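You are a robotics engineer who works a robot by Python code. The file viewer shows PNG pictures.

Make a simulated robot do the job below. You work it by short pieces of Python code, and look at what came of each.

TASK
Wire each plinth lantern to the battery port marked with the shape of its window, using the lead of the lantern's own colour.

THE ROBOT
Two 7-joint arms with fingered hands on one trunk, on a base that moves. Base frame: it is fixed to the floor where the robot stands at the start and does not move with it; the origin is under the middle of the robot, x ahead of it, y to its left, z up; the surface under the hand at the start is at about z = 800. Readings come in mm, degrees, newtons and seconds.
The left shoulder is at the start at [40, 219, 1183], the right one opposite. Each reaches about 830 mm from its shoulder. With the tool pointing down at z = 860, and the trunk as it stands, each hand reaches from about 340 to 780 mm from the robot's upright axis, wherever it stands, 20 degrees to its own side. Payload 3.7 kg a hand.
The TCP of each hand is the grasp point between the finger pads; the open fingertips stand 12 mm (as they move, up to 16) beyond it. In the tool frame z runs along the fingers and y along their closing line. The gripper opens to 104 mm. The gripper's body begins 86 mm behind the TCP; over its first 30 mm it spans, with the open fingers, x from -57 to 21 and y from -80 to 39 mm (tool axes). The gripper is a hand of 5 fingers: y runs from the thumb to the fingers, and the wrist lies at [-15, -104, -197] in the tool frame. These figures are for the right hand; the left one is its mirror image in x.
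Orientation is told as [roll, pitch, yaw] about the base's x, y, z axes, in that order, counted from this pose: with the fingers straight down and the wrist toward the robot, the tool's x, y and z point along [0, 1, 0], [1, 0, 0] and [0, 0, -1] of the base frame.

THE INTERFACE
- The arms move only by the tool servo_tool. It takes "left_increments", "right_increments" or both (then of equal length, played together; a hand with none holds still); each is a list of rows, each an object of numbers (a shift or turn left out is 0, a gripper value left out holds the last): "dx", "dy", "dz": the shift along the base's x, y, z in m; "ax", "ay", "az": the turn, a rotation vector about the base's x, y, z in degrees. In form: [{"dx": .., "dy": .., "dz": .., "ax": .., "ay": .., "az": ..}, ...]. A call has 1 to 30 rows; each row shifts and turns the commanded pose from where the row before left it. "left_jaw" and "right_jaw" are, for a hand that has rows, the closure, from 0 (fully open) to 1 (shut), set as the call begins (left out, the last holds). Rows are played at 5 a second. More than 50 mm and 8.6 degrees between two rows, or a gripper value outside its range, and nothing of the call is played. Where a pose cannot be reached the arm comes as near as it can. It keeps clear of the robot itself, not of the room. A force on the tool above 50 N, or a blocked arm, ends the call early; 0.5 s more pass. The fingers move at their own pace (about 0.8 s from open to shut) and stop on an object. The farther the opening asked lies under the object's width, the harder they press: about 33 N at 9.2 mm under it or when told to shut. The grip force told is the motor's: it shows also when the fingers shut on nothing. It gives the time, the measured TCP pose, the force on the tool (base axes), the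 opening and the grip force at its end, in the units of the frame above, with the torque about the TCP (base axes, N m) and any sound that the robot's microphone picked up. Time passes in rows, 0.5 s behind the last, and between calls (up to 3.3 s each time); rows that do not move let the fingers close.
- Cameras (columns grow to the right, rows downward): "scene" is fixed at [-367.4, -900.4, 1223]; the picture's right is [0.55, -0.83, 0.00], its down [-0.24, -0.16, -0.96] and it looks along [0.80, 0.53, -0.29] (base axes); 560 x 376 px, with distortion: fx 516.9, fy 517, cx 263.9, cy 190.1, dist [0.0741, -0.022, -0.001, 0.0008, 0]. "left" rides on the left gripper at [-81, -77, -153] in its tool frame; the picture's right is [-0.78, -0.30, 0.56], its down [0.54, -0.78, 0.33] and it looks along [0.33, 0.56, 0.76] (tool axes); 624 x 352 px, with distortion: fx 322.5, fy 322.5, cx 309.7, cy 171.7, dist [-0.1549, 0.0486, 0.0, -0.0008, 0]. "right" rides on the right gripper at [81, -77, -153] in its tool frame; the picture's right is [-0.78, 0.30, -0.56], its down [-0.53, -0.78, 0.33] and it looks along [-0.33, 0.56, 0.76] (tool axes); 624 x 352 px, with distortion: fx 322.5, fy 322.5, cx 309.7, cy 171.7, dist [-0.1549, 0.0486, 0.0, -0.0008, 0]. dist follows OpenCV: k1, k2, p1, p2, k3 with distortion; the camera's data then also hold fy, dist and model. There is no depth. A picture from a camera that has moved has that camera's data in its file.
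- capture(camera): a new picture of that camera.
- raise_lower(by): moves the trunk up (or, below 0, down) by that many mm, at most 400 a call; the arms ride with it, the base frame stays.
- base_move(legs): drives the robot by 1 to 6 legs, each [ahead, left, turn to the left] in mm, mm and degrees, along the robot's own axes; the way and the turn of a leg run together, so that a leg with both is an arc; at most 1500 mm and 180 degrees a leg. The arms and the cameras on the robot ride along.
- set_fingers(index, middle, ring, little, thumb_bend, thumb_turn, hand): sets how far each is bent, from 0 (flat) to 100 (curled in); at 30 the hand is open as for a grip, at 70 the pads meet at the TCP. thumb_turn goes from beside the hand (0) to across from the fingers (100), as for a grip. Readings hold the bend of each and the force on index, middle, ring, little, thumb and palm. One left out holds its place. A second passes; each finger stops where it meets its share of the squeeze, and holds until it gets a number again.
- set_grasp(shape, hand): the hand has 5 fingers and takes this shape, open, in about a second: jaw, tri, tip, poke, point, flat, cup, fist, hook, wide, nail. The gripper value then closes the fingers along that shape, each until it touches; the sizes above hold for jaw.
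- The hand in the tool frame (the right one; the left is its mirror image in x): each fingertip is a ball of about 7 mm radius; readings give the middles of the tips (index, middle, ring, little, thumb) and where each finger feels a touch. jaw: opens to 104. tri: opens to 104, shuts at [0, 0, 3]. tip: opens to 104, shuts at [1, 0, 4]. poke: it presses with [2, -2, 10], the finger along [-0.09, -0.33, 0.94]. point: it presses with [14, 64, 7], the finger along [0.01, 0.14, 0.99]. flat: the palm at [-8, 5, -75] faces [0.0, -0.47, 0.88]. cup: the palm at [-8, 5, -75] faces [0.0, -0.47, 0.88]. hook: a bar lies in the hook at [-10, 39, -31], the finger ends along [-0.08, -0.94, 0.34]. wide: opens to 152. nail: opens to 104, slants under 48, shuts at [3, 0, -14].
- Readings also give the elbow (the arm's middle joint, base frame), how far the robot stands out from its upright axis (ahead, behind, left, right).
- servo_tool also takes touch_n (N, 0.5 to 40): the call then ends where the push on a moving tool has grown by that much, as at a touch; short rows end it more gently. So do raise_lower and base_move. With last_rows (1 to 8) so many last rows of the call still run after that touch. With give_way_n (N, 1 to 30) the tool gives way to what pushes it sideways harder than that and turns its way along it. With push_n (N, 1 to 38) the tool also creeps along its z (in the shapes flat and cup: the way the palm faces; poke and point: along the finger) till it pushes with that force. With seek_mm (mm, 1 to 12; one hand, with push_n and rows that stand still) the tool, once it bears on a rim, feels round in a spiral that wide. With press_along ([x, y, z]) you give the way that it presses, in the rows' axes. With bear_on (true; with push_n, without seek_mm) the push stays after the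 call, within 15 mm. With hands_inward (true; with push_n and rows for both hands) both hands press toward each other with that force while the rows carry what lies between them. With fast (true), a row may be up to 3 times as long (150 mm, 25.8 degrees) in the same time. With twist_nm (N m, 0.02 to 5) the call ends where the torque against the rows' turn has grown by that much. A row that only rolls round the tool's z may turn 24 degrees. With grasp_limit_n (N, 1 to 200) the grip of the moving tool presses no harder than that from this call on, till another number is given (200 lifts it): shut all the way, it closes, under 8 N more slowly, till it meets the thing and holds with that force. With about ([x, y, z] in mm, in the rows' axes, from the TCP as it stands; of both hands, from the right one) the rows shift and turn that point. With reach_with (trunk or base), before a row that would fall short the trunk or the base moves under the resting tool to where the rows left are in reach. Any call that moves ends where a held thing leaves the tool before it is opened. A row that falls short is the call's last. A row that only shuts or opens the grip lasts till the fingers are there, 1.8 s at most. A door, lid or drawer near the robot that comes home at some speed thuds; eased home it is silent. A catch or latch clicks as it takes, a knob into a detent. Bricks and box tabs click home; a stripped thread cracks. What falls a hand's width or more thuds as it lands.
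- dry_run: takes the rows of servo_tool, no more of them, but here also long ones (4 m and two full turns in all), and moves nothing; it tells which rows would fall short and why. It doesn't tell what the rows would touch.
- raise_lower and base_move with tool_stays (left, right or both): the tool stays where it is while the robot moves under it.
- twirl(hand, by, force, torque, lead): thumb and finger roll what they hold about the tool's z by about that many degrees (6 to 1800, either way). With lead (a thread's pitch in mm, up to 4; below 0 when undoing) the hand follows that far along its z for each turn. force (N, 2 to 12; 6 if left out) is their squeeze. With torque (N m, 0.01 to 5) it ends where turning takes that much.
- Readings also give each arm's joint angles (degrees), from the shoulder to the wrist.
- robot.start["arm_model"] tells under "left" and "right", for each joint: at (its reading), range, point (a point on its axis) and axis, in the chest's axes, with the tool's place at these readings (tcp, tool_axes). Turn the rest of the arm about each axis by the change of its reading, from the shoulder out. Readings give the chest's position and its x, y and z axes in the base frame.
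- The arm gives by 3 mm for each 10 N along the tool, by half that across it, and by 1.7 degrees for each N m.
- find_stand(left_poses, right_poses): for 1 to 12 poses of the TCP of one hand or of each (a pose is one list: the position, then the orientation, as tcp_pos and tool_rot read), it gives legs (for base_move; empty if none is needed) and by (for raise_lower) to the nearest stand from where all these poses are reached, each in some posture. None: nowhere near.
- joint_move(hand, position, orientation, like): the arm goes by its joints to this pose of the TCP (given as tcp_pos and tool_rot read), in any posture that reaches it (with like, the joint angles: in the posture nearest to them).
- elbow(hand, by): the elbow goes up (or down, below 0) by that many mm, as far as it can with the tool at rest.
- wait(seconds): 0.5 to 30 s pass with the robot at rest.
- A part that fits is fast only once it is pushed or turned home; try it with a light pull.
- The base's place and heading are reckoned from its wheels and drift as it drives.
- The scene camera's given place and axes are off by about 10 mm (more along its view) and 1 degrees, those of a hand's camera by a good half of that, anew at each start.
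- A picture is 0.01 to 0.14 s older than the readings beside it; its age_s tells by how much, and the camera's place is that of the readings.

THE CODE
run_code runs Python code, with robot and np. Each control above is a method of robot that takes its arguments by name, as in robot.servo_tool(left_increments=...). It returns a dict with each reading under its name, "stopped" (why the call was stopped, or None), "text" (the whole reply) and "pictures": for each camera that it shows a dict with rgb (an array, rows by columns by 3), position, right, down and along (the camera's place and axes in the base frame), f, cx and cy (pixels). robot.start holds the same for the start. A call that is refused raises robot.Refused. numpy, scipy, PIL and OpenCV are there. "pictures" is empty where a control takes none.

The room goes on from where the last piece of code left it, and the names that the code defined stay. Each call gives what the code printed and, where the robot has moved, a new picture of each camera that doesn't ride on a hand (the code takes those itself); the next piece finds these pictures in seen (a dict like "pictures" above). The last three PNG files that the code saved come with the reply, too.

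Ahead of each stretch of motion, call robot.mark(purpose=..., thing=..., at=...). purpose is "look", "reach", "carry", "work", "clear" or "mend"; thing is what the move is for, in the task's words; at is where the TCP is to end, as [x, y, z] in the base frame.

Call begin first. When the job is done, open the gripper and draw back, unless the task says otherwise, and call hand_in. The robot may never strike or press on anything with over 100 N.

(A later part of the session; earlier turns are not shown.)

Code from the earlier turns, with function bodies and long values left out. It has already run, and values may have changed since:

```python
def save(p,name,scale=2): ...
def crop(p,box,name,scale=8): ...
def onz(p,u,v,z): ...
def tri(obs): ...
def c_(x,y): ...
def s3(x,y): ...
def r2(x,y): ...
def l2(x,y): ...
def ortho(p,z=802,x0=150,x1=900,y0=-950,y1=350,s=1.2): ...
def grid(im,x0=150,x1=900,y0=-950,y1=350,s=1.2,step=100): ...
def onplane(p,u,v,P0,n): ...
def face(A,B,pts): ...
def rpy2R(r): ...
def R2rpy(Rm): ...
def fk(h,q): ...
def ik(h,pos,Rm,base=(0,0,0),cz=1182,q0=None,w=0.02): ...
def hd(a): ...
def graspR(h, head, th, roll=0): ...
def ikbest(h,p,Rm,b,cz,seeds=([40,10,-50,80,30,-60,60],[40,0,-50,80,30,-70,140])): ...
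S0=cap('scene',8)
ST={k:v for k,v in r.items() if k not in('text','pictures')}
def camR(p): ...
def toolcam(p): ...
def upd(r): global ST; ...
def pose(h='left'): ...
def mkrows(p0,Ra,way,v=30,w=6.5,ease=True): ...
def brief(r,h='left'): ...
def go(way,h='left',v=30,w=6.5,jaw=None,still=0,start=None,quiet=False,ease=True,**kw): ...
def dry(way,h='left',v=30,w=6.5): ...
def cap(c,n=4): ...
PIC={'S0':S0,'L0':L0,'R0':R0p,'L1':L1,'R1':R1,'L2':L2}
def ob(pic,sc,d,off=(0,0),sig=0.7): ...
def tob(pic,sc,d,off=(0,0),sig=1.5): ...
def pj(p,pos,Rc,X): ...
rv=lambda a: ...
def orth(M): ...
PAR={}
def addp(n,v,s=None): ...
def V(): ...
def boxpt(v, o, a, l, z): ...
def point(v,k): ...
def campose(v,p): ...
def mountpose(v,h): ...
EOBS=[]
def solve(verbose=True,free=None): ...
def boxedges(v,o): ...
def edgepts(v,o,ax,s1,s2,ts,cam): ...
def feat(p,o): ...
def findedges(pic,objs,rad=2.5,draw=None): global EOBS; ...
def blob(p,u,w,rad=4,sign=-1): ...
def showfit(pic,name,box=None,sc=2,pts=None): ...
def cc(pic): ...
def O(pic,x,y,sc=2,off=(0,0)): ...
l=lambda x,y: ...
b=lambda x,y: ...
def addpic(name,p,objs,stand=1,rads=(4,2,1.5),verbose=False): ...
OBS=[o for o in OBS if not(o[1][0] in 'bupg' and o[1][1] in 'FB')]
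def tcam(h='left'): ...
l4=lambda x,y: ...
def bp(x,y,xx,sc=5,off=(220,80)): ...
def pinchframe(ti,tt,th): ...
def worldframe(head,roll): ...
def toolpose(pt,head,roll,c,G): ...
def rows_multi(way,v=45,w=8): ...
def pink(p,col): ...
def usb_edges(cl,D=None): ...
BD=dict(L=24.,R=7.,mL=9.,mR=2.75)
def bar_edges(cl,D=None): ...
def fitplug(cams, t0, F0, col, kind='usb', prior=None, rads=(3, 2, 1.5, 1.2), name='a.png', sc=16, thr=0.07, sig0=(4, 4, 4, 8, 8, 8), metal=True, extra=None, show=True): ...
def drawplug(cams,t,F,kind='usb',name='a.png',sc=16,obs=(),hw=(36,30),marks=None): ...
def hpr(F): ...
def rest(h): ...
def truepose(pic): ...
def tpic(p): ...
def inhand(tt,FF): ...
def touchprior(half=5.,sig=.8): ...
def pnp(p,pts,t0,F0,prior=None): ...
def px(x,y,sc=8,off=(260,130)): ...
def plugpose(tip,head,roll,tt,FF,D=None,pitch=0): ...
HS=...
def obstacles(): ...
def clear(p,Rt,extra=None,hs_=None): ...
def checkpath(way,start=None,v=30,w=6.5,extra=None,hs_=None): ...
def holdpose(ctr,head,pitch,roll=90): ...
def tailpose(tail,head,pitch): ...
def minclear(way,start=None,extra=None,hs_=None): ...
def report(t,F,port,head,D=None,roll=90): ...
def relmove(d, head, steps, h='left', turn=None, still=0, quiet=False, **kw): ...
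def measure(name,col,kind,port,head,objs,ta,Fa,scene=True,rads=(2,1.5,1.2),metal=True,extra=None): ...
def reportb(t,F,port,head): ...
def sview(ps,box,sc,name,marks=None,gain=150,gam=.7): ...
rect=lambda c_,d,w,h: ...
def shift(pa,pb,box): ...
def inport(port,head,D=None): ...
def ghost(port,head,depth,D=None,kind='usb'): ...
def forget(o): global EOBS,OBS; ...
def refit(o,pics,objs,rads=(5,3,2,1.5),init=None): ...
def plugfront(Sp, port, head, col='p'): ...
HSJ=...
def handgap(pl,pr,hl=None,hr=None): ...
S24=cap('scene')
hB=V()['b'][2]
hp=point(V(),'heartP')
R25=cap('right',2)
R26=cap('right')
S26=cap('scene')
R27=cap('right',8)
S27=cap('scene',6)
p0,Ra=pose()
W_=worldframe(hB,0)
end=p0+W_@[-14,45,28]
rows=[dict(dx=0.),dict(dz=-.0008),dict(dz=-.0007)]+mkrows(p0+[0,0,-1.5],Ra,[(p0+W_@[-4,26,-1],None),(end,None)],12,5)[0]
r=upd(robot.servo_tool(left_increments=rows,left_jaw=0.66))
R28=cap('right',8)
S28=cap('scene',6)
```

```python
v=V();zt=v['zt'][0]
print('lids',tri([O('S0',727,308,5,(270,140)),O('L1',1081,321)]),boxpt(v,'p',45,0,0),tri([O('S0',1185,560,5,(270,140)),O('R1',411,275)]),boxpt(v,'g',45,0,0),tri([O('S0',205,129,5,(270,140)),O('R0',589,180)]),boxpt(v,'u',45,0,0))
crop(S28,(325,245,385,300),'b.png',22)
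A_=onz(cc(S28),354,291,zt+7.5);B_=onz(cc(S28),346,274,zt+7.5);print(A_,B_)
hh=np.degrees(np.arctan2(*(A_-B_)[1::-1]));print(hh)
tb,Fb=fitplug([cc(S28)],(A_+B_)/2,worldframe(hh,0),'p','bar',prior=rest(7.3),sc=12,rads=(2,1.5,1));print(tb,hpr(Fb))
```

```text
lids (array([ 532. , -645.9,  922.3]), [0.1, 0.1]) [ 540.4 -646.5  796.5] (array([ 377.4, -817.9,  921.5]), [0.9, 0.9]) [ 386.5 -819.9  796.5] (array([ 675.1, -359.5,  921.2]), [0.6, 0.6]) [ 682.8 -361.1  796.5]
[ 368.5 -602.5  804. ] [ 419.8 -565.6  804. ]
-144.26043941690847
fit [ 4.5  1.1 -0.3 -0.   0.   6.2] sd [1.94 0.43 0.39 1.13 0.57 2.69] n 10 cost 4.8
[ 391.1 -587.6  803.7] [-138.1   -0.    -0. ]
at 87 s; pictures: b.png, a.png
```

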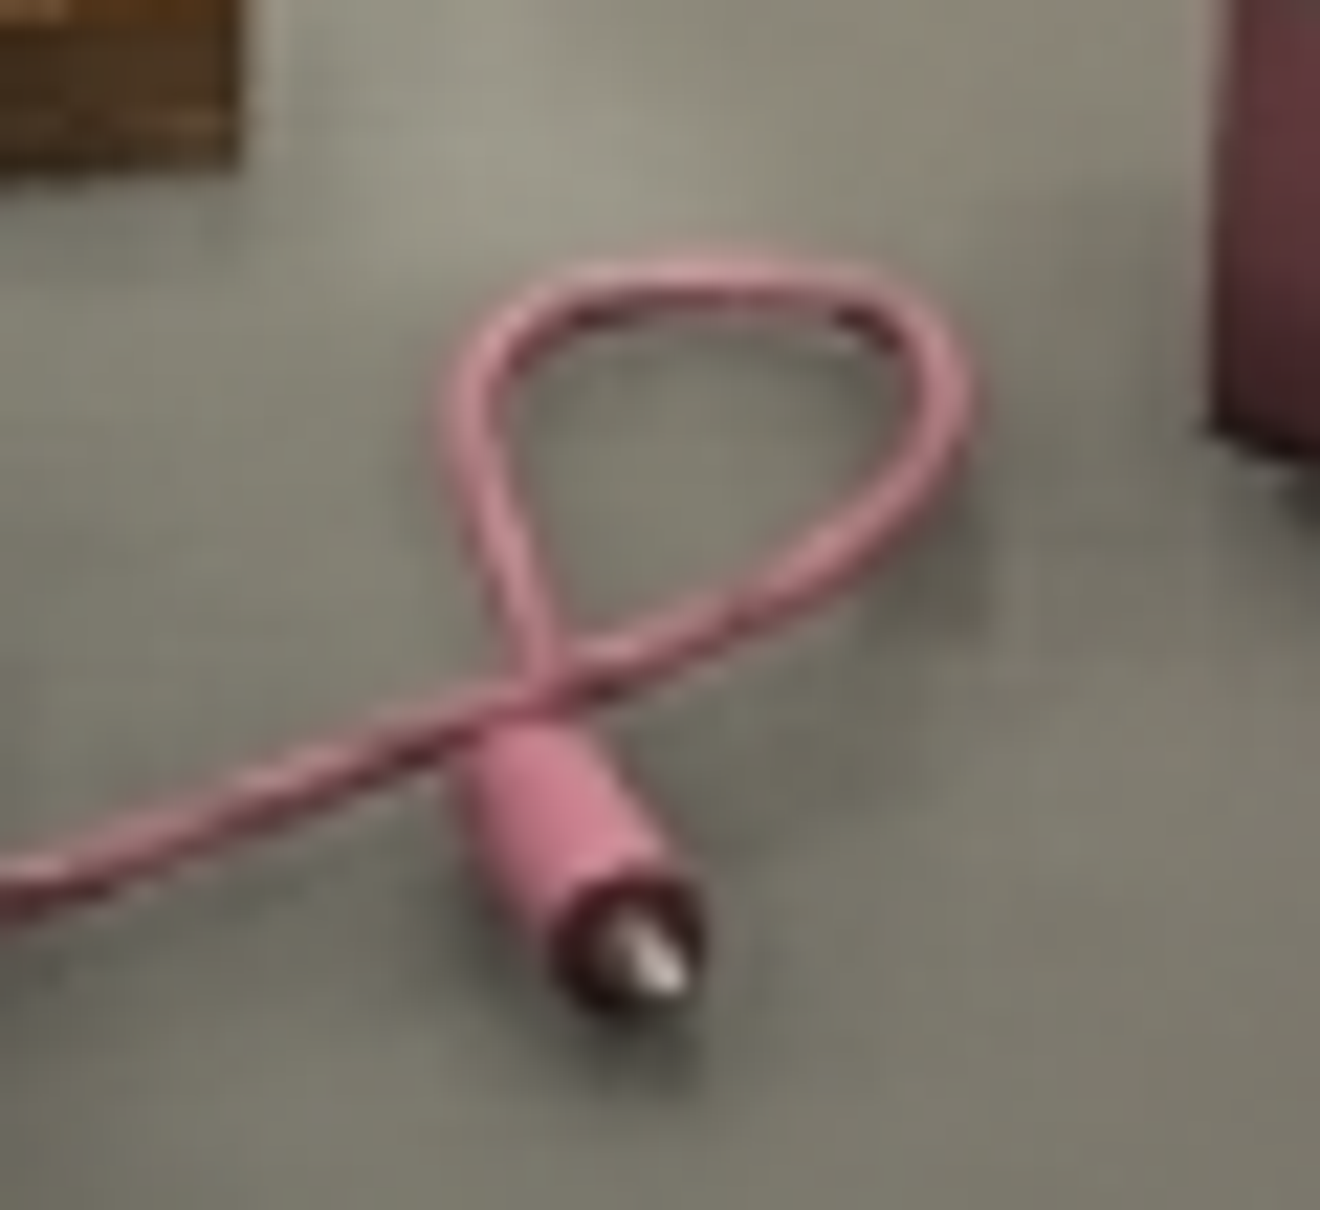

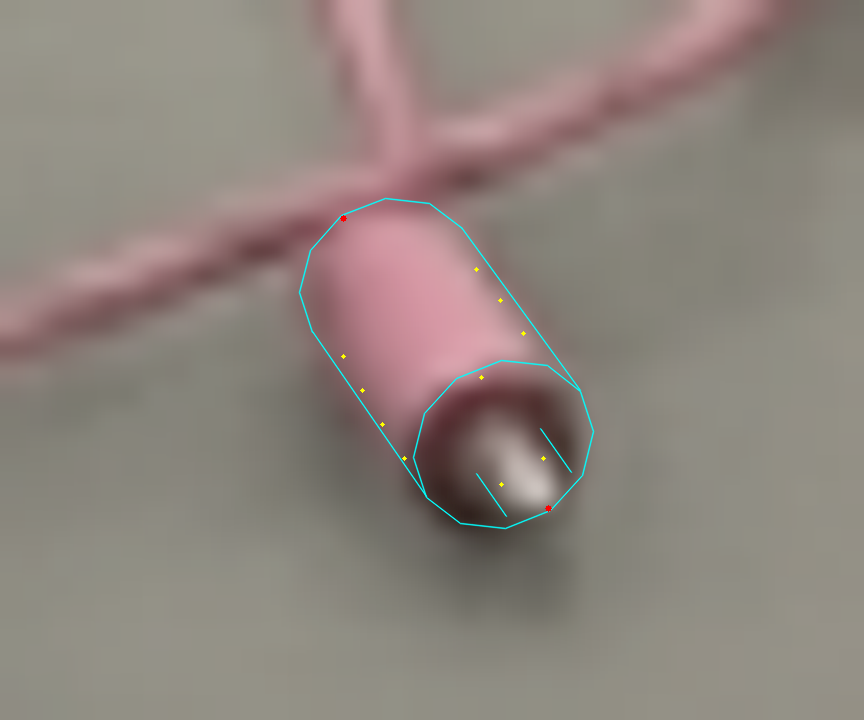

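```python
def obstacles():
    v=V();zt=v['zt'][0];B=[]
    for o in 'bupg':
        c_,Rz,hs,_=boxedges(v,o);B.append((o,c_,Rz,hs))
        if o!='b':B.append((o+'jar',boxpt(v,o,37,0,96),Rz,np.array([29,29,31.])))
    B+= [('bottle',np.array([665,-505,zt+45]),np.eye(3),np.array([45,45,45.])),('neck',np.array([665,-505,zt+130]),np.eye(3),np.array([18,18,45.])),('knob',np.array([515,-452,zt+9]),rv([0,0,41]),np.array([35,35,9.])),('knobtop',np.array([515,-452,zt+32]),np.eye(3),np.array([12,12,16.])),('sample',np.array([715,80,zt+110]),np.eye(3),np.array([55,55,110.]))]
    return B
OB=obstacles()
HST=HS.copy();HST[:8]=[[-1,20,3.7,7],[-4,27,-12,9],[-7,34,-36,10],[-11,22,-75,14],[0,-21,3.5,8.3],[0,-31,-16,11],[-3,-38,-47,13],[-6,-36,-72,19]]
cT,GT=pinchframe([0,12,3.7],[0,-12,3.7],22)
def traj(p,Rt,rows):
    out=[];p=np.array(p,float)
    for r_ in rows:
        p=p+np.array([r_.get('dx',0),r_.get('dy',0),r_.get('dz',0)])*1000;Rt=rv([r_.get('ax',0),r_.get('ay',0),r_.get('az',0)])@Rt;out.append((p,Rt))
    return out
def both(wayL,wayR,delayL=0,delayR=0,vL=30,vR=30,startL=None,hl=None,wL=7.5):
    rl=[dict(dx=0.)]*delayL+(mkrows(*(startL or pose()),wayL,vL,wL)[0] if wayL else []);rr=[dict(dx=0.)]*delayR+(mkrows(*pose('right'),wayR,vR,6.5)[0] if wayR else [])
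    n=max(len(rl),len(rr));rl+=[dict(dx=0.)]*(n-len(rl));rr+=[dict(dx=0.)]*(n-len(rr))
    TL=traj(*(startL or pose()),rl);TR=traj(*pose('right'),rr);hl=HST if hl is None else hl
    print(n,'rows; hand gap',[handgap(a_,b_,hl)[0] for a_,b_ in zip(TL,TR)])
    if wayL: minclear(wayL,startL,hs_=hl)
    if wayR: minclear(wayR,pose('right'),hs_=HSJ)
    if n<=30: print(robot.dry_run(left_increments=rl,right_increments=rr)['text'].split('\n')[0])
    return rl,rr
pB=np.array([391,-587.6,zt+8.6]);hb=-138
gp=toolpose(pB-2.5*hd(hb),hb,0,cT,GT);print(clear(*gp,hs_=HST)[:3])
lidP=boxpt(v,'p',37,0,125.5)
pR,RR=pose('right');RlP=rpy2R([0,0,35])
wayR=[(pR+[10,-15,45],None),(pR+[80,-100,85],rpy2R([0,0,42])),(lidP+[0,0,40],RlP),(lidP+[0,0,22],RlP)]
wayL=[toolpose([300,-440,925],-40,70,cT,GT),toolpose([365,-500,950],-95,30,cT,GT),toolpose([390,-580,890],hb,3,cT,GT),toolpose(pB-2.5*hd(hb)+[0,0,35],hb,0,cT,GT)]
rl,rr=both(wayL,wayR,delayL=3)
```

```text
[(np.float64(-1.014563229086594), 'table', 4), (np.float64(0.10650741955133114), 'b', 20), (np.float64(51.95055045325971), 'p', 15)]
26 rows; hand gap [66, 85, 107, 134, 161, 187, 196, 205, 200, 182, 161, 141, 121, 102, 84, 69, 56, 54, 51, 48, 46, 47, 53, 62, 75, 85]
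clearance {'b': (np.float64(14.5), 2, 0.14), 'table': (np.float64(34.0), 4, 0.98), 'p': (np.float64(59.8), 12, 0.98)} wrist 278 462
clearance {'b': (np.float64(9.5), 4, 0.0), 'pjar': (np.float64(9.5), 0, 0.97)} wrist 425 620
every row is in reach
at 87 s; pictures: scene
```

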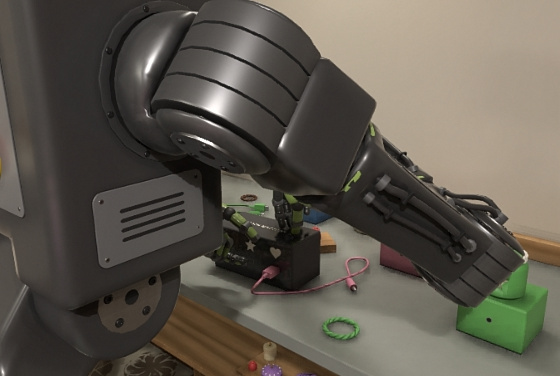

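```python
cT,GT=pinchframe([0,12,3.7],[0,-12,3.7],13)
gp=toolpose(pB-2.5*hd(hb),hb,0,cT,GT);print(clear(*gp,hs_=HST)[:3])
wayL=[toolpose([298,-440,930],-40,70,cT,GT),toolpose([365,-500,955],-95,30,cT,GT),toolpose([390,-580,890],hb,3,cT,GT),toolpose(pB-2.5*hd(hb)+[0,0,35],hb,0,cT,GT)]
rl,rr=both(wayL,wayR,delayL=3)
robot.mark(purpose='reach',thing='pink lead, round plug',at=wayL[-1][0].tolist())
r=upd(robot.servo_tool(left_increments=rl,right_increments=rr,right_jaw=0.86,left_jaw=0.72));brief(r);brief(r,'right')
L29=cap('left');R29=cap('right');save(L29,'left.png');save(R29,'right.png')
```

```text
[(np.float64(-1.0051259870429483), 'table', 4), (np.float64(6.6134537458588625), 'b', 20), (np.float64(56.23450985082492), 'p', 16)]
27 rows; hand gap [66, 85, 107, 134, 162, 183, 192, 197, 198, 179, 157, 136, 115, 95, 76, 59, 45, 36, 37, 38, 39, 42, 48, 55, 66, 82, 89]
clearance {'b': (np.float64(15.2), 2, 0.14), 'table': (np.float64(34.0), 4, 0.98)} wrist 279 449
clearance {'b': (np.float64(9.5), 4, 0.0), 'pjar': (np.float64(9.5), 0, 0.97)} wrist 425 620
every row is in reach
t 91.9 stopped: stopped in row 25 (right hand): the held thing left the tool; the commanded pose is now the measured one
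   tcp_pos [387.8, -561.7, 921.6]
   tool_rot [-15.0, 11.3, -35.5]
   wrist_force [0.7, 0.4, 0.4]
   moment [0.02, 0.01, 0.02]
   opening 26.9
   grasp_force 0.1
   finger forces [0.0, 0.0, 0.0, 0.0, 0.0, 0.0]
   fingertips [[-0.4, 22.5, 3.3], [9.1, -4.2, -48.0], [24.7, -7.1, -54.4], [36.0, -8.3, -61.1], [0.7, -23.0, 2.8]]
   joint angles [61.4, 21.2, -64.1, 99.5, 56.7, -79.5, 48.0]
   elbow [290.2, -196.0, 1048.3]
   right_touch [None, None, None, None, [3.5, -17.0, 12.9]]
   left joints allow a turn about the tool's z of [120.0, -120.0]
   right joints allow a turn about the tool's z of [130.0, -50.0]
   stopped in row 25 (right hand) the held thing left the tool; the commanded pose is now the measured one
t 91.9 stopped: stopped in row 25 (right hand): the held thing left the tool; the commanded pose is now the measured one
   tcp_pos [535.3, -646.3, 938.0]
   tool_rot [0.1, -0.6, 35.0]
   wrist_force [1.8, -0.6, 2.0]
   moment [-0.01, 0.0, 0.01]
   opening 14.5
   grasp_force 0.0
   finger forces [0.0, 0.0, 0.0, 0.1, 1.5, 0.0]
   fingertips [[5.8, 14.6, 4.2], [-11.4, 13.4, 3.8], [-27.6, 15.2, -0.2], [-43.2, 18.0, -12.0], [-0.2, -14.2, 3.1]]
   joint angles [62.8, 21.0, -48.4, 71.3, 60.4, -70.7, -9.4]
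   elbow [192.5, -826.1, 1058.0]
   right_touch [None, None, None, None, [3.5, -17.0, 12.9]]
   left joints allow a turn about the tool's z of [120.0, -120.0]
   right joints allow a turn about the tool's z of [130.0, -50.0]
   stopped in row 25 (right hand) the held thing left the tool; the commanded pose is now the measured one
at 92 s; pictures: scene, left.png, right.png
```

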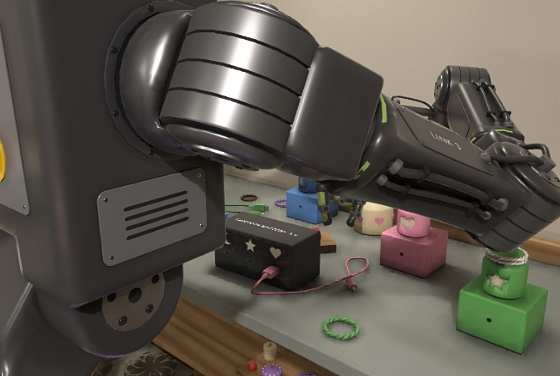

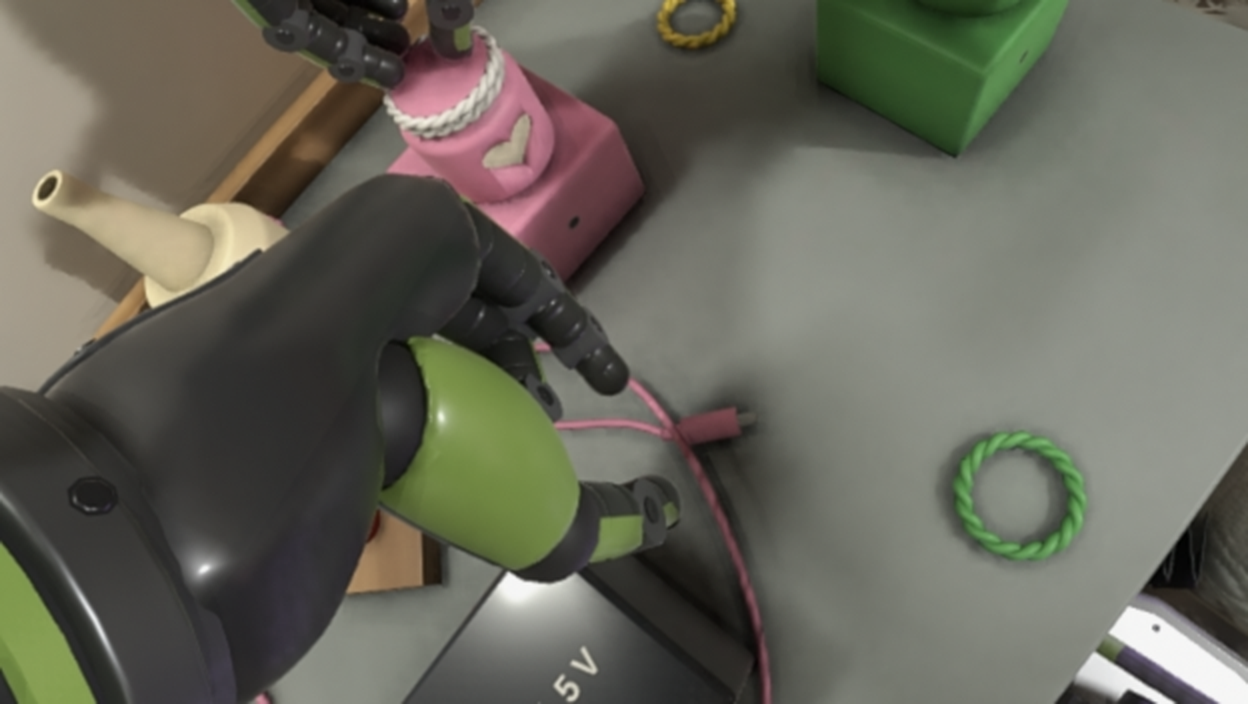

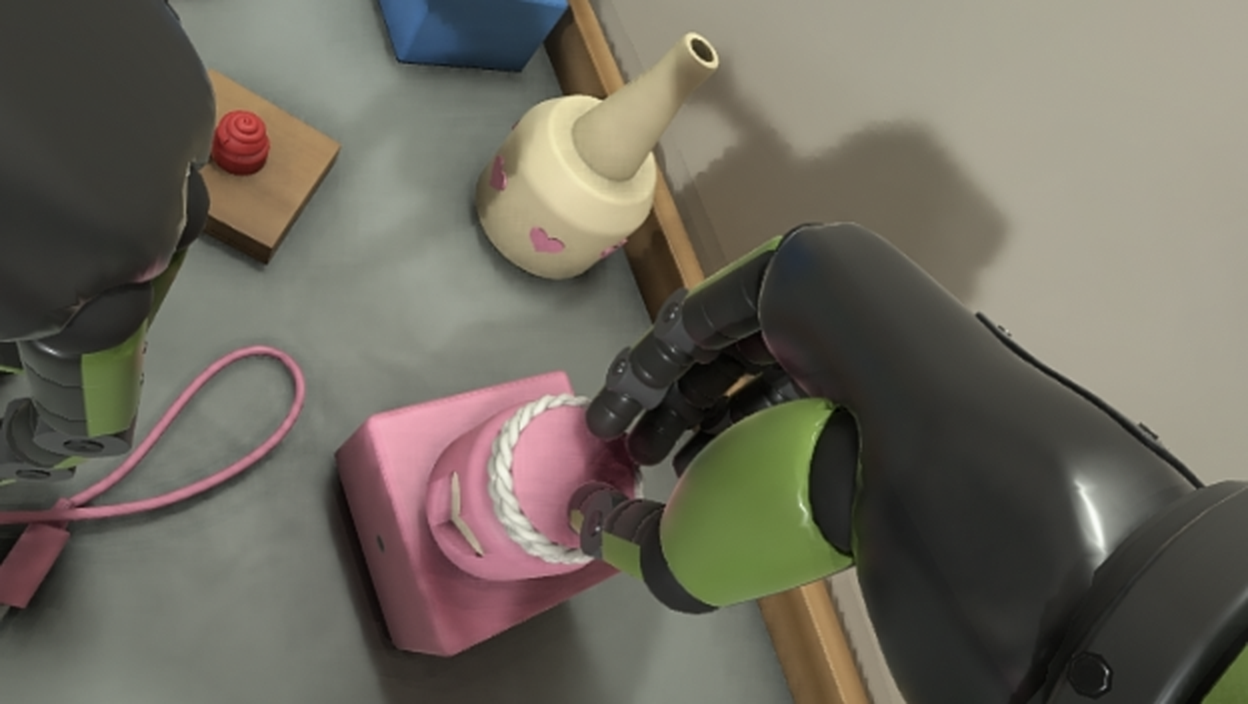

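```python
S29=cap('scene');print(shift(S0,S29,(378,238,450,280)),shift(S0,S29,(452,285,552,358)),shift(S24,S29,(303,248,328,280)))
addpic('L29',L29,'bpg');addpic('R29',R29,'up')
def holeobs(name,key,rad=4):
    p=PIC[name];u=pj(p,*campose(V(),p),point(V(),key))[0];b_=blob(p,u[0],u[1],rad);print(name,key,'hole offset px',np.round(np.array(b_)-u,2));return b_
holeobs('L29','pH',6);holeobs('R29','pH',6);holeobs('L29','gH')
tb,Fb=fitplug([cc('L29'),cc('R29'),cc(S29)],tb,Fb,'p','bar',prior=rest(7.3),rads=(4,3,2,1.5,1));print(tb,hpr(Fb))
```

```text
([0.81, -0.96], 0.693) ([0.07, 0.22], 0.8) ([0.02, -0.01], 0.993)
L29 [ 0.84  0.41  0.66 -0.02 -0.05 -0.13] 52
R29 [ 1.68 -0.56 -1.75 -0.02 -0.19 -0.2 ] 80
L29 pH hole offset px [-0.1  0.2]
R29 pH hole offset px [-1.4  0.1]
L29 gH hole offset px [0.8 0.2]
fit [-1.  -0.1 -1.4  0.  -0.1 -1.2] sd [0.09 0.04 0.19 1.13 0.5  0.33] n 87 cost 26.9
[ 391.8 -586.8  802.2] [-139.3    0.1   -0. ]
at 92 s; pictures: a.png
```

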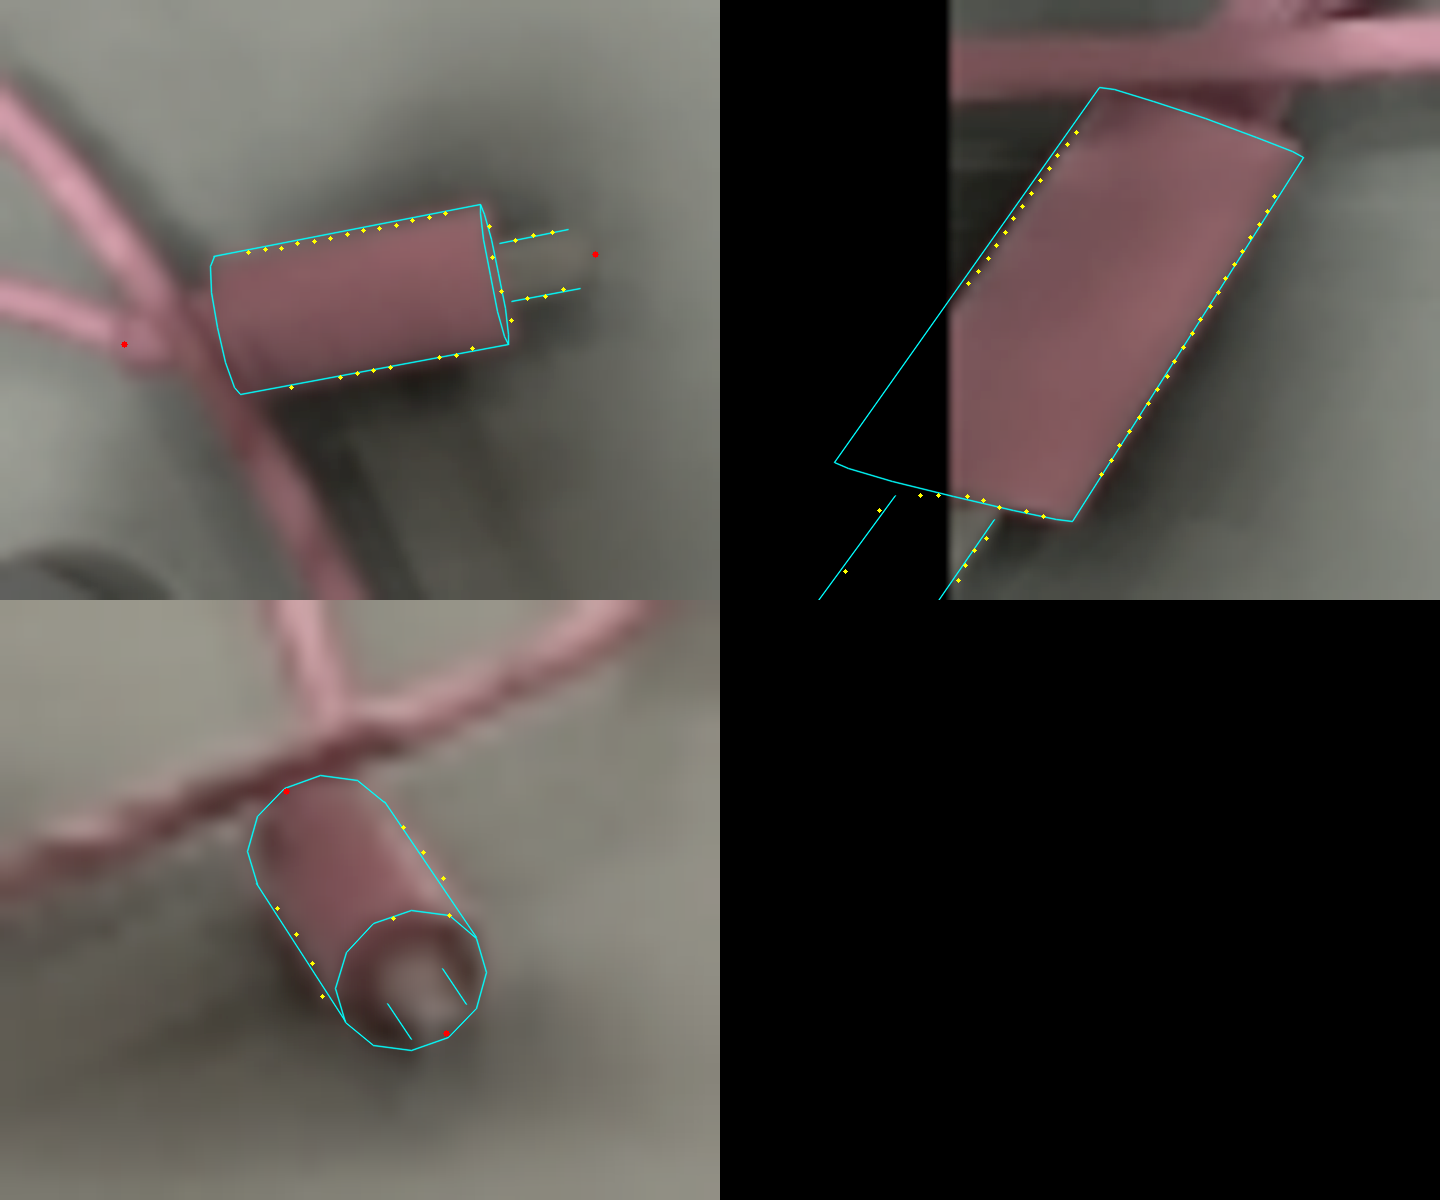

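```python
hb=-139.3;pB=np.array([391.8,-586.8,zt+11.0])-1.0*hd(hb)
way=[toolpose(pB+[0,0,45],hb,0,cT,GT),toolpose(pB+[0,0,5],hb,0,cT,GT)]
minclear(way,truepose('L29'),hs_=HST)
robot.mark(purpose='reach',thing='pink lead, round plug',at=toolpose(pB,hb,0,cT,GT)[0].tolist())
r=go(way,v=20,w=6,jaw=0.8,start=truepose('L29'))
L30=cap('left');addpic('L30',L30,'pg');tp=truepose('L30')
t30,F30=fitplug([cc('L30')],tb,Fb,'p','bar',prior=rest(6.3),rads=(3,2,1.5,1),sc=12);print(t30,hpr(F30))
print('tips in plug frame',[(F30.T@(tp[0]+tp[1]@np.array(ST['left_fingertips'][i])-t30)) for i in(0,4)])
```

```text
clearance {'b': (np.float64(14.1), 20, 0.92), 'table': (np.float64(6.4), 4, 0.92), 'p': (np.float64(57.3), 16, 0.92)} wrist 431 457
t 94.4 stopped: None
   tcp_pos [389.7, -584.1, 817.5]
   tool_rot [-12.9, 0.2, -49.0]
   wrist_force [-0.3, 0.3, 0.0]
   moment [-0.01, -0.03, 0.01]
   opening 19.7
   grasp_force 0.1
   finger forces [0.0, 0.1, 0.0, 0.1, 0.1, 0.0]
   fingertips [[0.6, 16.8, 4.2], [9.1, -4.2, -48.0], [24.7, -7.1, -54.4], [36.1, -7.9, -62.2], [0.0, -17.5, 3.4]]
   joint angles [50.3, 21.2, -69.2, 92.5, 48.4, -56.3, 28.8]
   elbow [258.8, -193.6, 996.0]
   right_touch [None, None, None, None, [2.7, -18.4, 12.8]]
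   left joints allow a turn about the tool's z of [100.0, -140.0]
   rows 7 err [-3.5  1.5  1.4] [0.2 0.1 0.3]
L30 [ 1.75 -0.62 -0.26 -0.01 -0.16 -0.19] 26
fit [ 0.4 -0.3  0.3 -0.  -0.  -0.9] sd [0.13 0.19 0.37 1.13 0.52 0.44] n 51 cost 12.7
[ 391.3 -586.9  802.5] [-140.2    0.1    0. ]
tips in plug frame [array([-1.9, 15.8,  8.2]), array([ -0.9, -18.5,   9.2])]
at 94 s; pictures: scene, a.png
```

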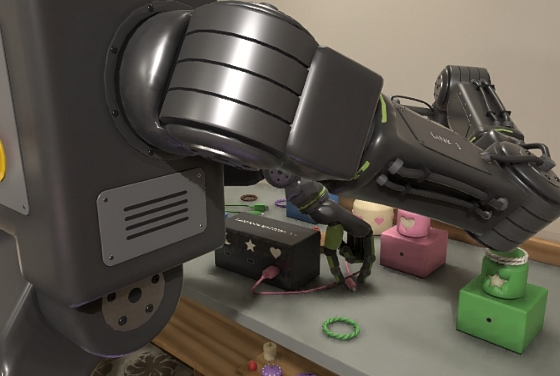

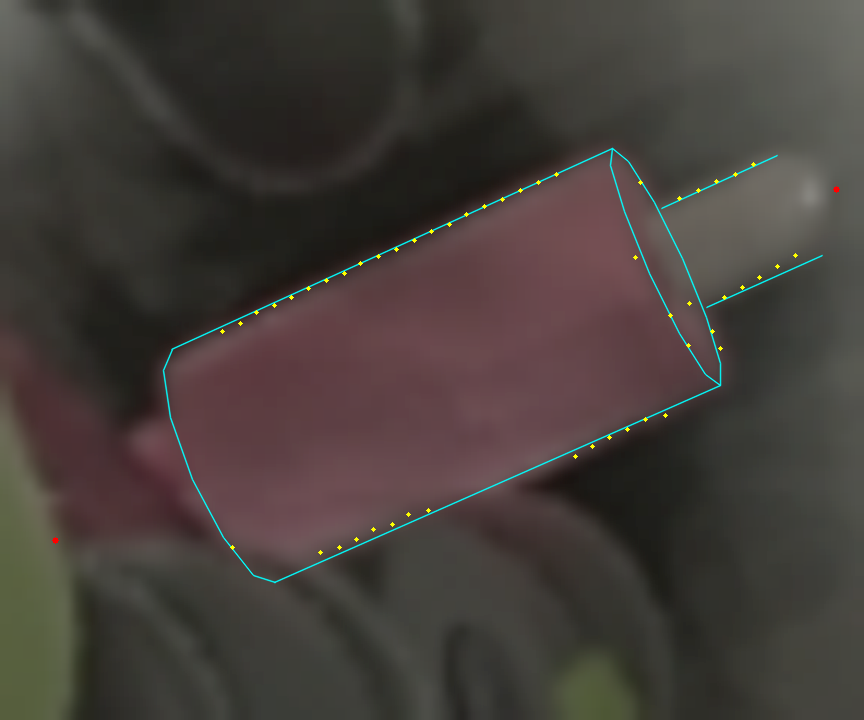

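```python
r=relmove([[0,.8,-9]],hb,[6],touch_n=2.5,quiet=True);print(r['stopped'],r['left_tcp_pos'],r['left_wrist_force'],r['left_finger forces'],r.get('left_touch'))
r=upd(robot.servo_tool(left_increments=[dict(dx=0.)]*4,left_jaw=1.0,grasp_limit_n=18));brief(r)
L31=cap('left');crop(L31,(260,130,400,300),'b.png',8)
```

```text
stopped in row 6 (left hand): the force on the tool changed by as much as was asked; the commanded pose now lies on the row's line, as far along as the tool got [390.6, -585.2, 811.7] [-0.4, 0.5, 0.8] [0.0, 0.0, 0.0, 0.1, 0.4, 0.0] [None, None, None, None, [5.6, -20.0, 11.9]]
t 97.9 stopped: None
   tcp_pos [391.2, -585.4, 814.3]
   tool_rot [-12.9, 0.2, -49.0]
   wrist_force [-1.4, 0.5, 1.9]
   moment [0.0, 0.03, 0.01]
   opening 5.2
   grasp_force 17.8
   finger forces [17.4, 0.1, 0.1, 0.1, 17.4, 0.0]
   fingertips [[-0.5, 11.2, 3.6], [8.2, -3.1, -56.2], [25.0, -6.4, -64.3], [37.8, -5.4, -69.7], [-0.5, -10.3, 3.1]]
   joint angles [50.0, 21.0, -69.3, 91.9, 48.3, -55.7, 28.4]
   elbow [255.5, -193.7, 994.4]
   left_mean force [-0.57, 0.27, 1.38]
   left_touch [[-0.1, 7.3, 6.0], None, None, None, [0.6, -5.3, 5.1]]
   right_mean force [0.29, 0.52, 1.75]
   right_touch [None, None, None, None, [3.0, -19.8, 11.9]]
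   left joints allow a turn about the tool's z of [100.0, -140.0]
at 98 s; pictures: scene, b.png
```

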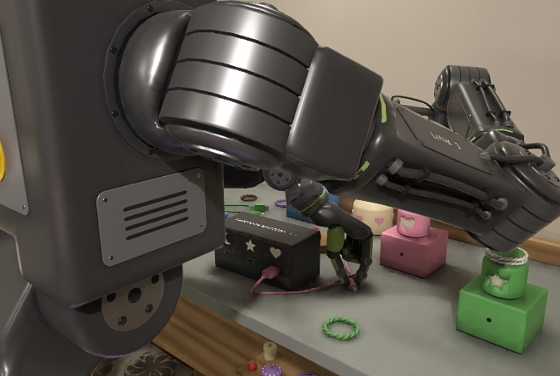

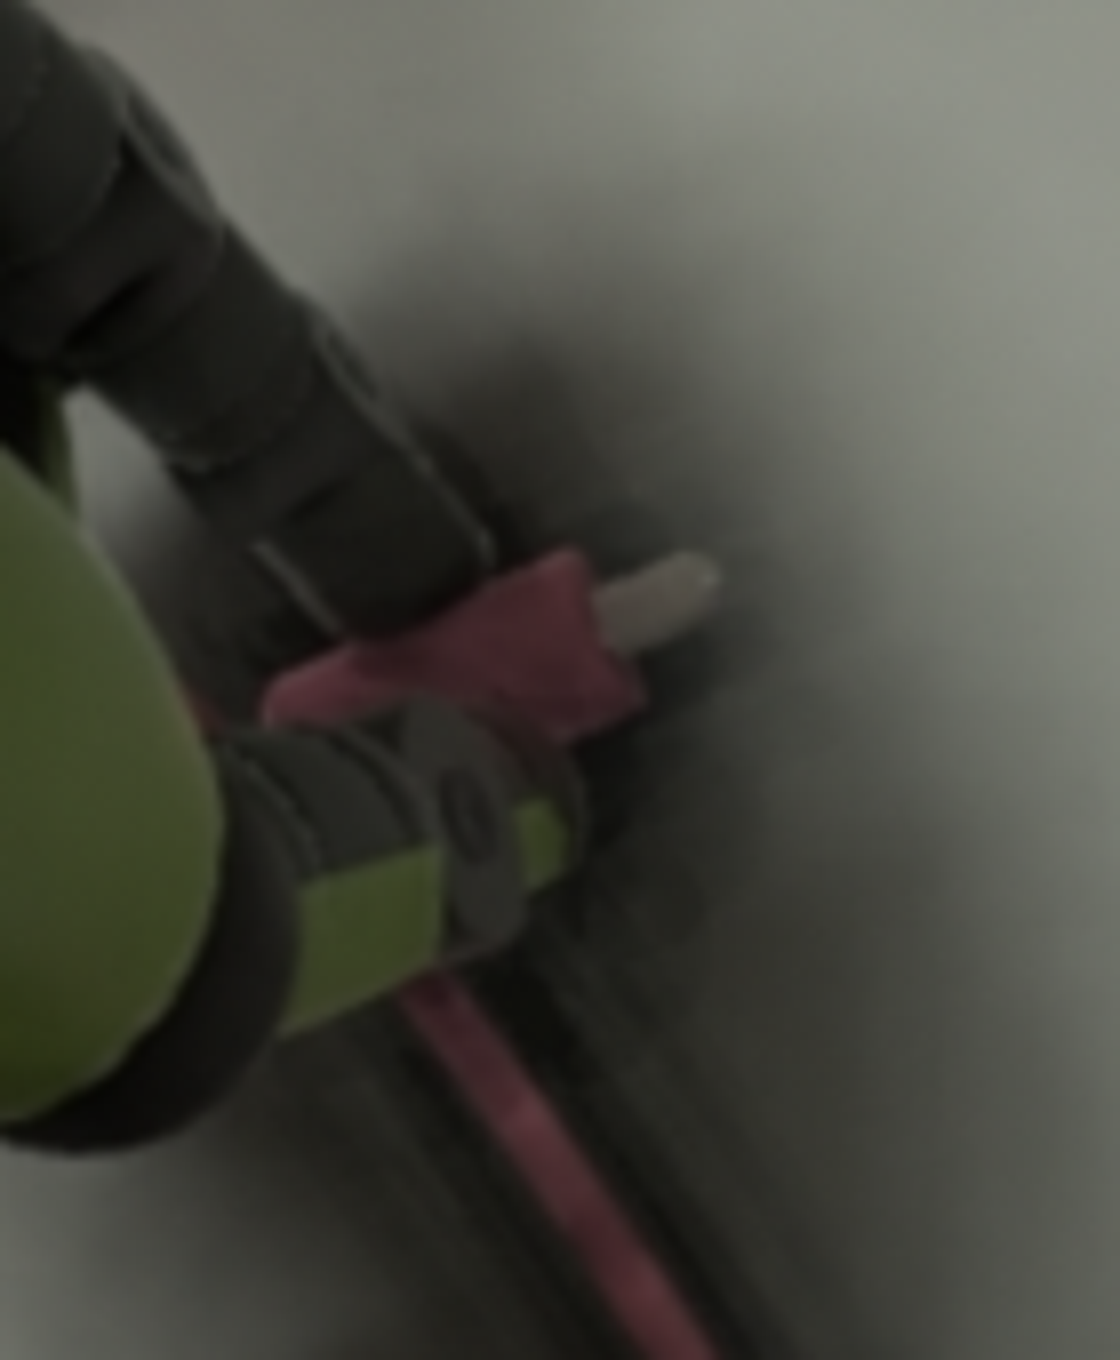

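```python
robot.mark(purpose='carry',thing='pink lead, round plug',at=[470,-634,838])
p0,Ra=pose()
r=go([(p0+[0,0,14],None),(p0+[3,-12,42],None)],v=10)
L32=cap('left');addpic('L32',L32,'pg');R32=cap('right');addpic('R32',R32,'up');S32=cap('scene')
tp=truepose('L30');ta=np.array([-1,1,7.]);Fa=tp[1].T@F30
ta,Fa=fitplug([tpic(L32)],ta,Fa,'p','bar',rads=(4,3,2,1.5,1.2),prior=touchprior(),thr=.1,sc=14,sig0=(4,2,3,1,8,8));inhand(ta,Fa)
save(R32,'right.png')
```

```text
t 99.6 stopped: None
   tcp_pos [393.7, -596.8, 855.0]
   tool_rot [-12.9, 0.2, -49.0]
   wrist_force [0.5, 0.5, 0.8]
   moment [-0.01, 0.05, 0.02]
   opening 4.8
   grasp_force 14.1
   finger forces [11.2, 0.0, 0.0, 0.1, 11.0, 0.1]
   fingertips [[-2.9, 10.4, 3.9], [8.2, -3.2, -55.7], [24.8, -5.6, -63.1], [35.9, -6.2, -68.7], [0.8, -10.7, 3.2]]
   joint angles [53.8, 19.5, -67.5, 93.8, 50.1, -61.0, 30.4]
   elbow [270.3, -203.8, 1008.9]
   left_touch [[-1.0, 7.1, 6.4], None, None, None, [1.0, -4.6, 5.9]]
   right_touch [None, None, None, None, [4.3, -18.7, 11.6]]
   left joints allow a turn about the tool's z of [100.0, -140.0]
   rows 6 err [-0.5  0.6 -1.3] [0. 0. 0.]
L32 [ 0.41  0.22  0.05  0.01 -0.08  0.02] 41
R32 [ 1.63 -0.45 -1.72 -0.03 -0.18 -0.2 ] 78
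fit [-1.  -0.3 -2.1 -0.  -2.  -5.1] sd [0.18 0.44 0.85 1.   1.   0.59] n 42 cost 7.4
centre [0.5 0.8 8.8] axis [-0.977 -0.107  0.186] n [-0.105  0.994  0.02 ]
tips in plug frame [array([1.4, 9.8, 5.5]), array([ -0.1, -11.5,   5.5])]
touch in plug frame [array([0.3, 6.4, 2.7]), array([-0.5, -5.4,  2.8])]
at 100 s; pictures: scene, a.png, right.png
```

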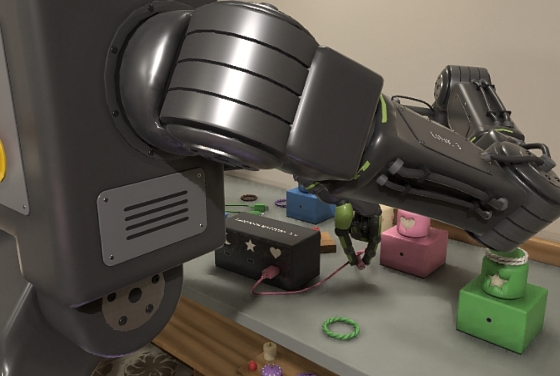

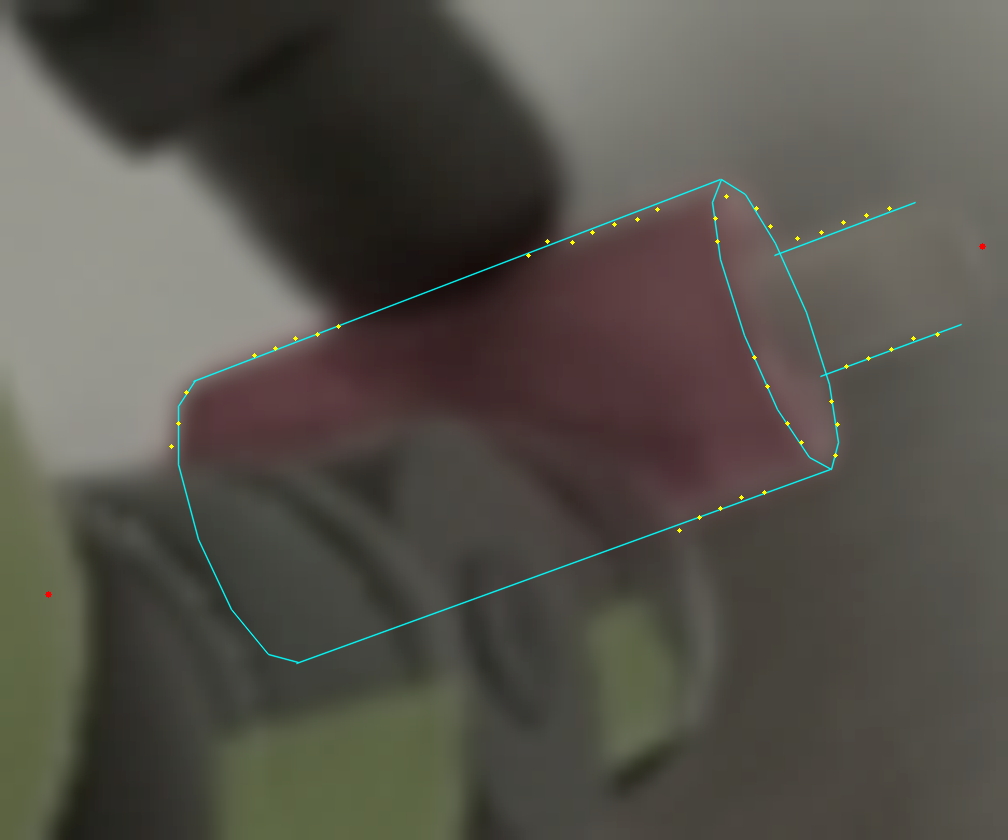

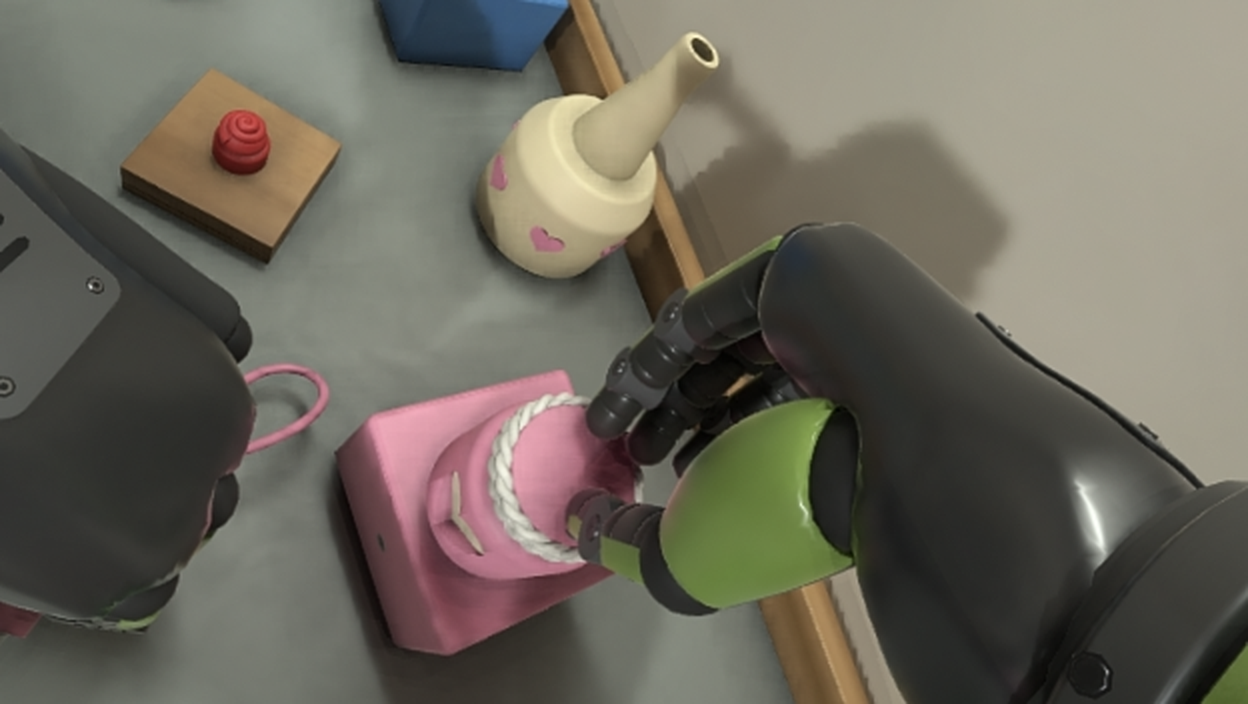

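```python
for nm,k,rad in[('L29','pH',6),('R29','pH',6),('R32','pH',6)]:
    u,w=holeobs(nm,k,rad);OBS.append([nm,k,u,w,.4])
solve(False,free=['c_left','c_right','p','g','u','zt']+['n_'+k for k in PIC if PIC[k]['cam']!='scene' and any(e[0]==k for e in EOBS)])
for k in['c_left','c_right','p','g','u','zt','n_R29','n_L29']:print(k,np.array2string(PAR[k][0],precision=2))
for nm,k,rad in[('L29','pH',6),('R29','pH',6),('R32','pH',6)]: holeobs(nm,k,rad)
OB=obstacles();hP=V()['p'][2];ph=point(V(),'pH');print(ph,hP)
Fa=np.stack([Fa[:,0],np.cross(np.cross(Fa[:,0],[0,1,0]),Fa[:,0]),np.cross(Fa[:,0],[0,1,0])],1);Fa/=np.linalg.norm(Fa,axis=0)
def bpose(tip,head,roll,pitch=0): return plugpose(tip,head,roll,ta,Fa,BD,pitch)
tp=truepose('L32');print(hpr(tp[1]@Fa),tp[0]+tp[1]@(ta+Fa[:,0]*22))
wayL=[bpose([405,-628,858],-115,22),bpose([440,-645,852],-65,48),bpose([468,-640,840],-25,60),bpose(ph-14*hd(hP)+[0,0,1],hP,62)]
rl,rr=both(wayL,None,startL=tp)
print(clear(*bpose(ph+9.5*hd(hP),hP,62),hs_=HST)[:3],handgap(bpose(ph+9.5*hd(hP),hP,62),pose('right'),HST))
```

```text
L29 pH hole offset px [-0.1  0.2]
R29 pH hole offset px [-1.4  0.1]
R32 pH hole offset px [-1.8  0.4]
c_left [-0.86  8.96 -1.29 -0.04  0.13 -0.4 ]
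c_right [1.47 0.96 0.57 0.17 0.18 0.03]
p [ 495.68 -638.76  -10.  ]
g [ 341.91 -811.39  -10.86]
u [ 638.18 -353.52   -9.74]
zt [796.61]
n_R29 [ 0.69 -0.35 -0.51 -0.03 -0.09 -0.21]
n_L29 [ 0.92  0.37  0.61 -0.    0.   -0.16]
L29 pH hole offset px [-0.1  0.1]
R29 pH hole offset px [-1.3  0. ]
R32 pH hole offset px [-1.7  0.3]
[ 495.7 -638.8  831.1] -10.003509922362683
[-145.1    2.1    0. ] [ 375.7 -611.5  845.5]
21 rows; hand gap [65, 46, 27, 8, -10, -21, -24, -24, -21, -28, -34, -28, -35, -38, -29, -11, 7, 21, 35, 48, 55]
clearance {'b': (np.float64(-1.7), 18, 0.96), 'table': (np.float64(11.9), 1, 0.98), 'pjar': (np.float64(4.9), 3, 0.47), 'p': (np.float64(12.7), 2, 0.55)} wrist 452 572
every row is in reach
[(np.float64(2.648289286207355), 'p', 4), (np.float64(10.504451356937778), 'pjar', 5), (np.float64(10.91149249438672), 'table', 1)] (49, 23, 2)
at 100 s; pictures: scene
```

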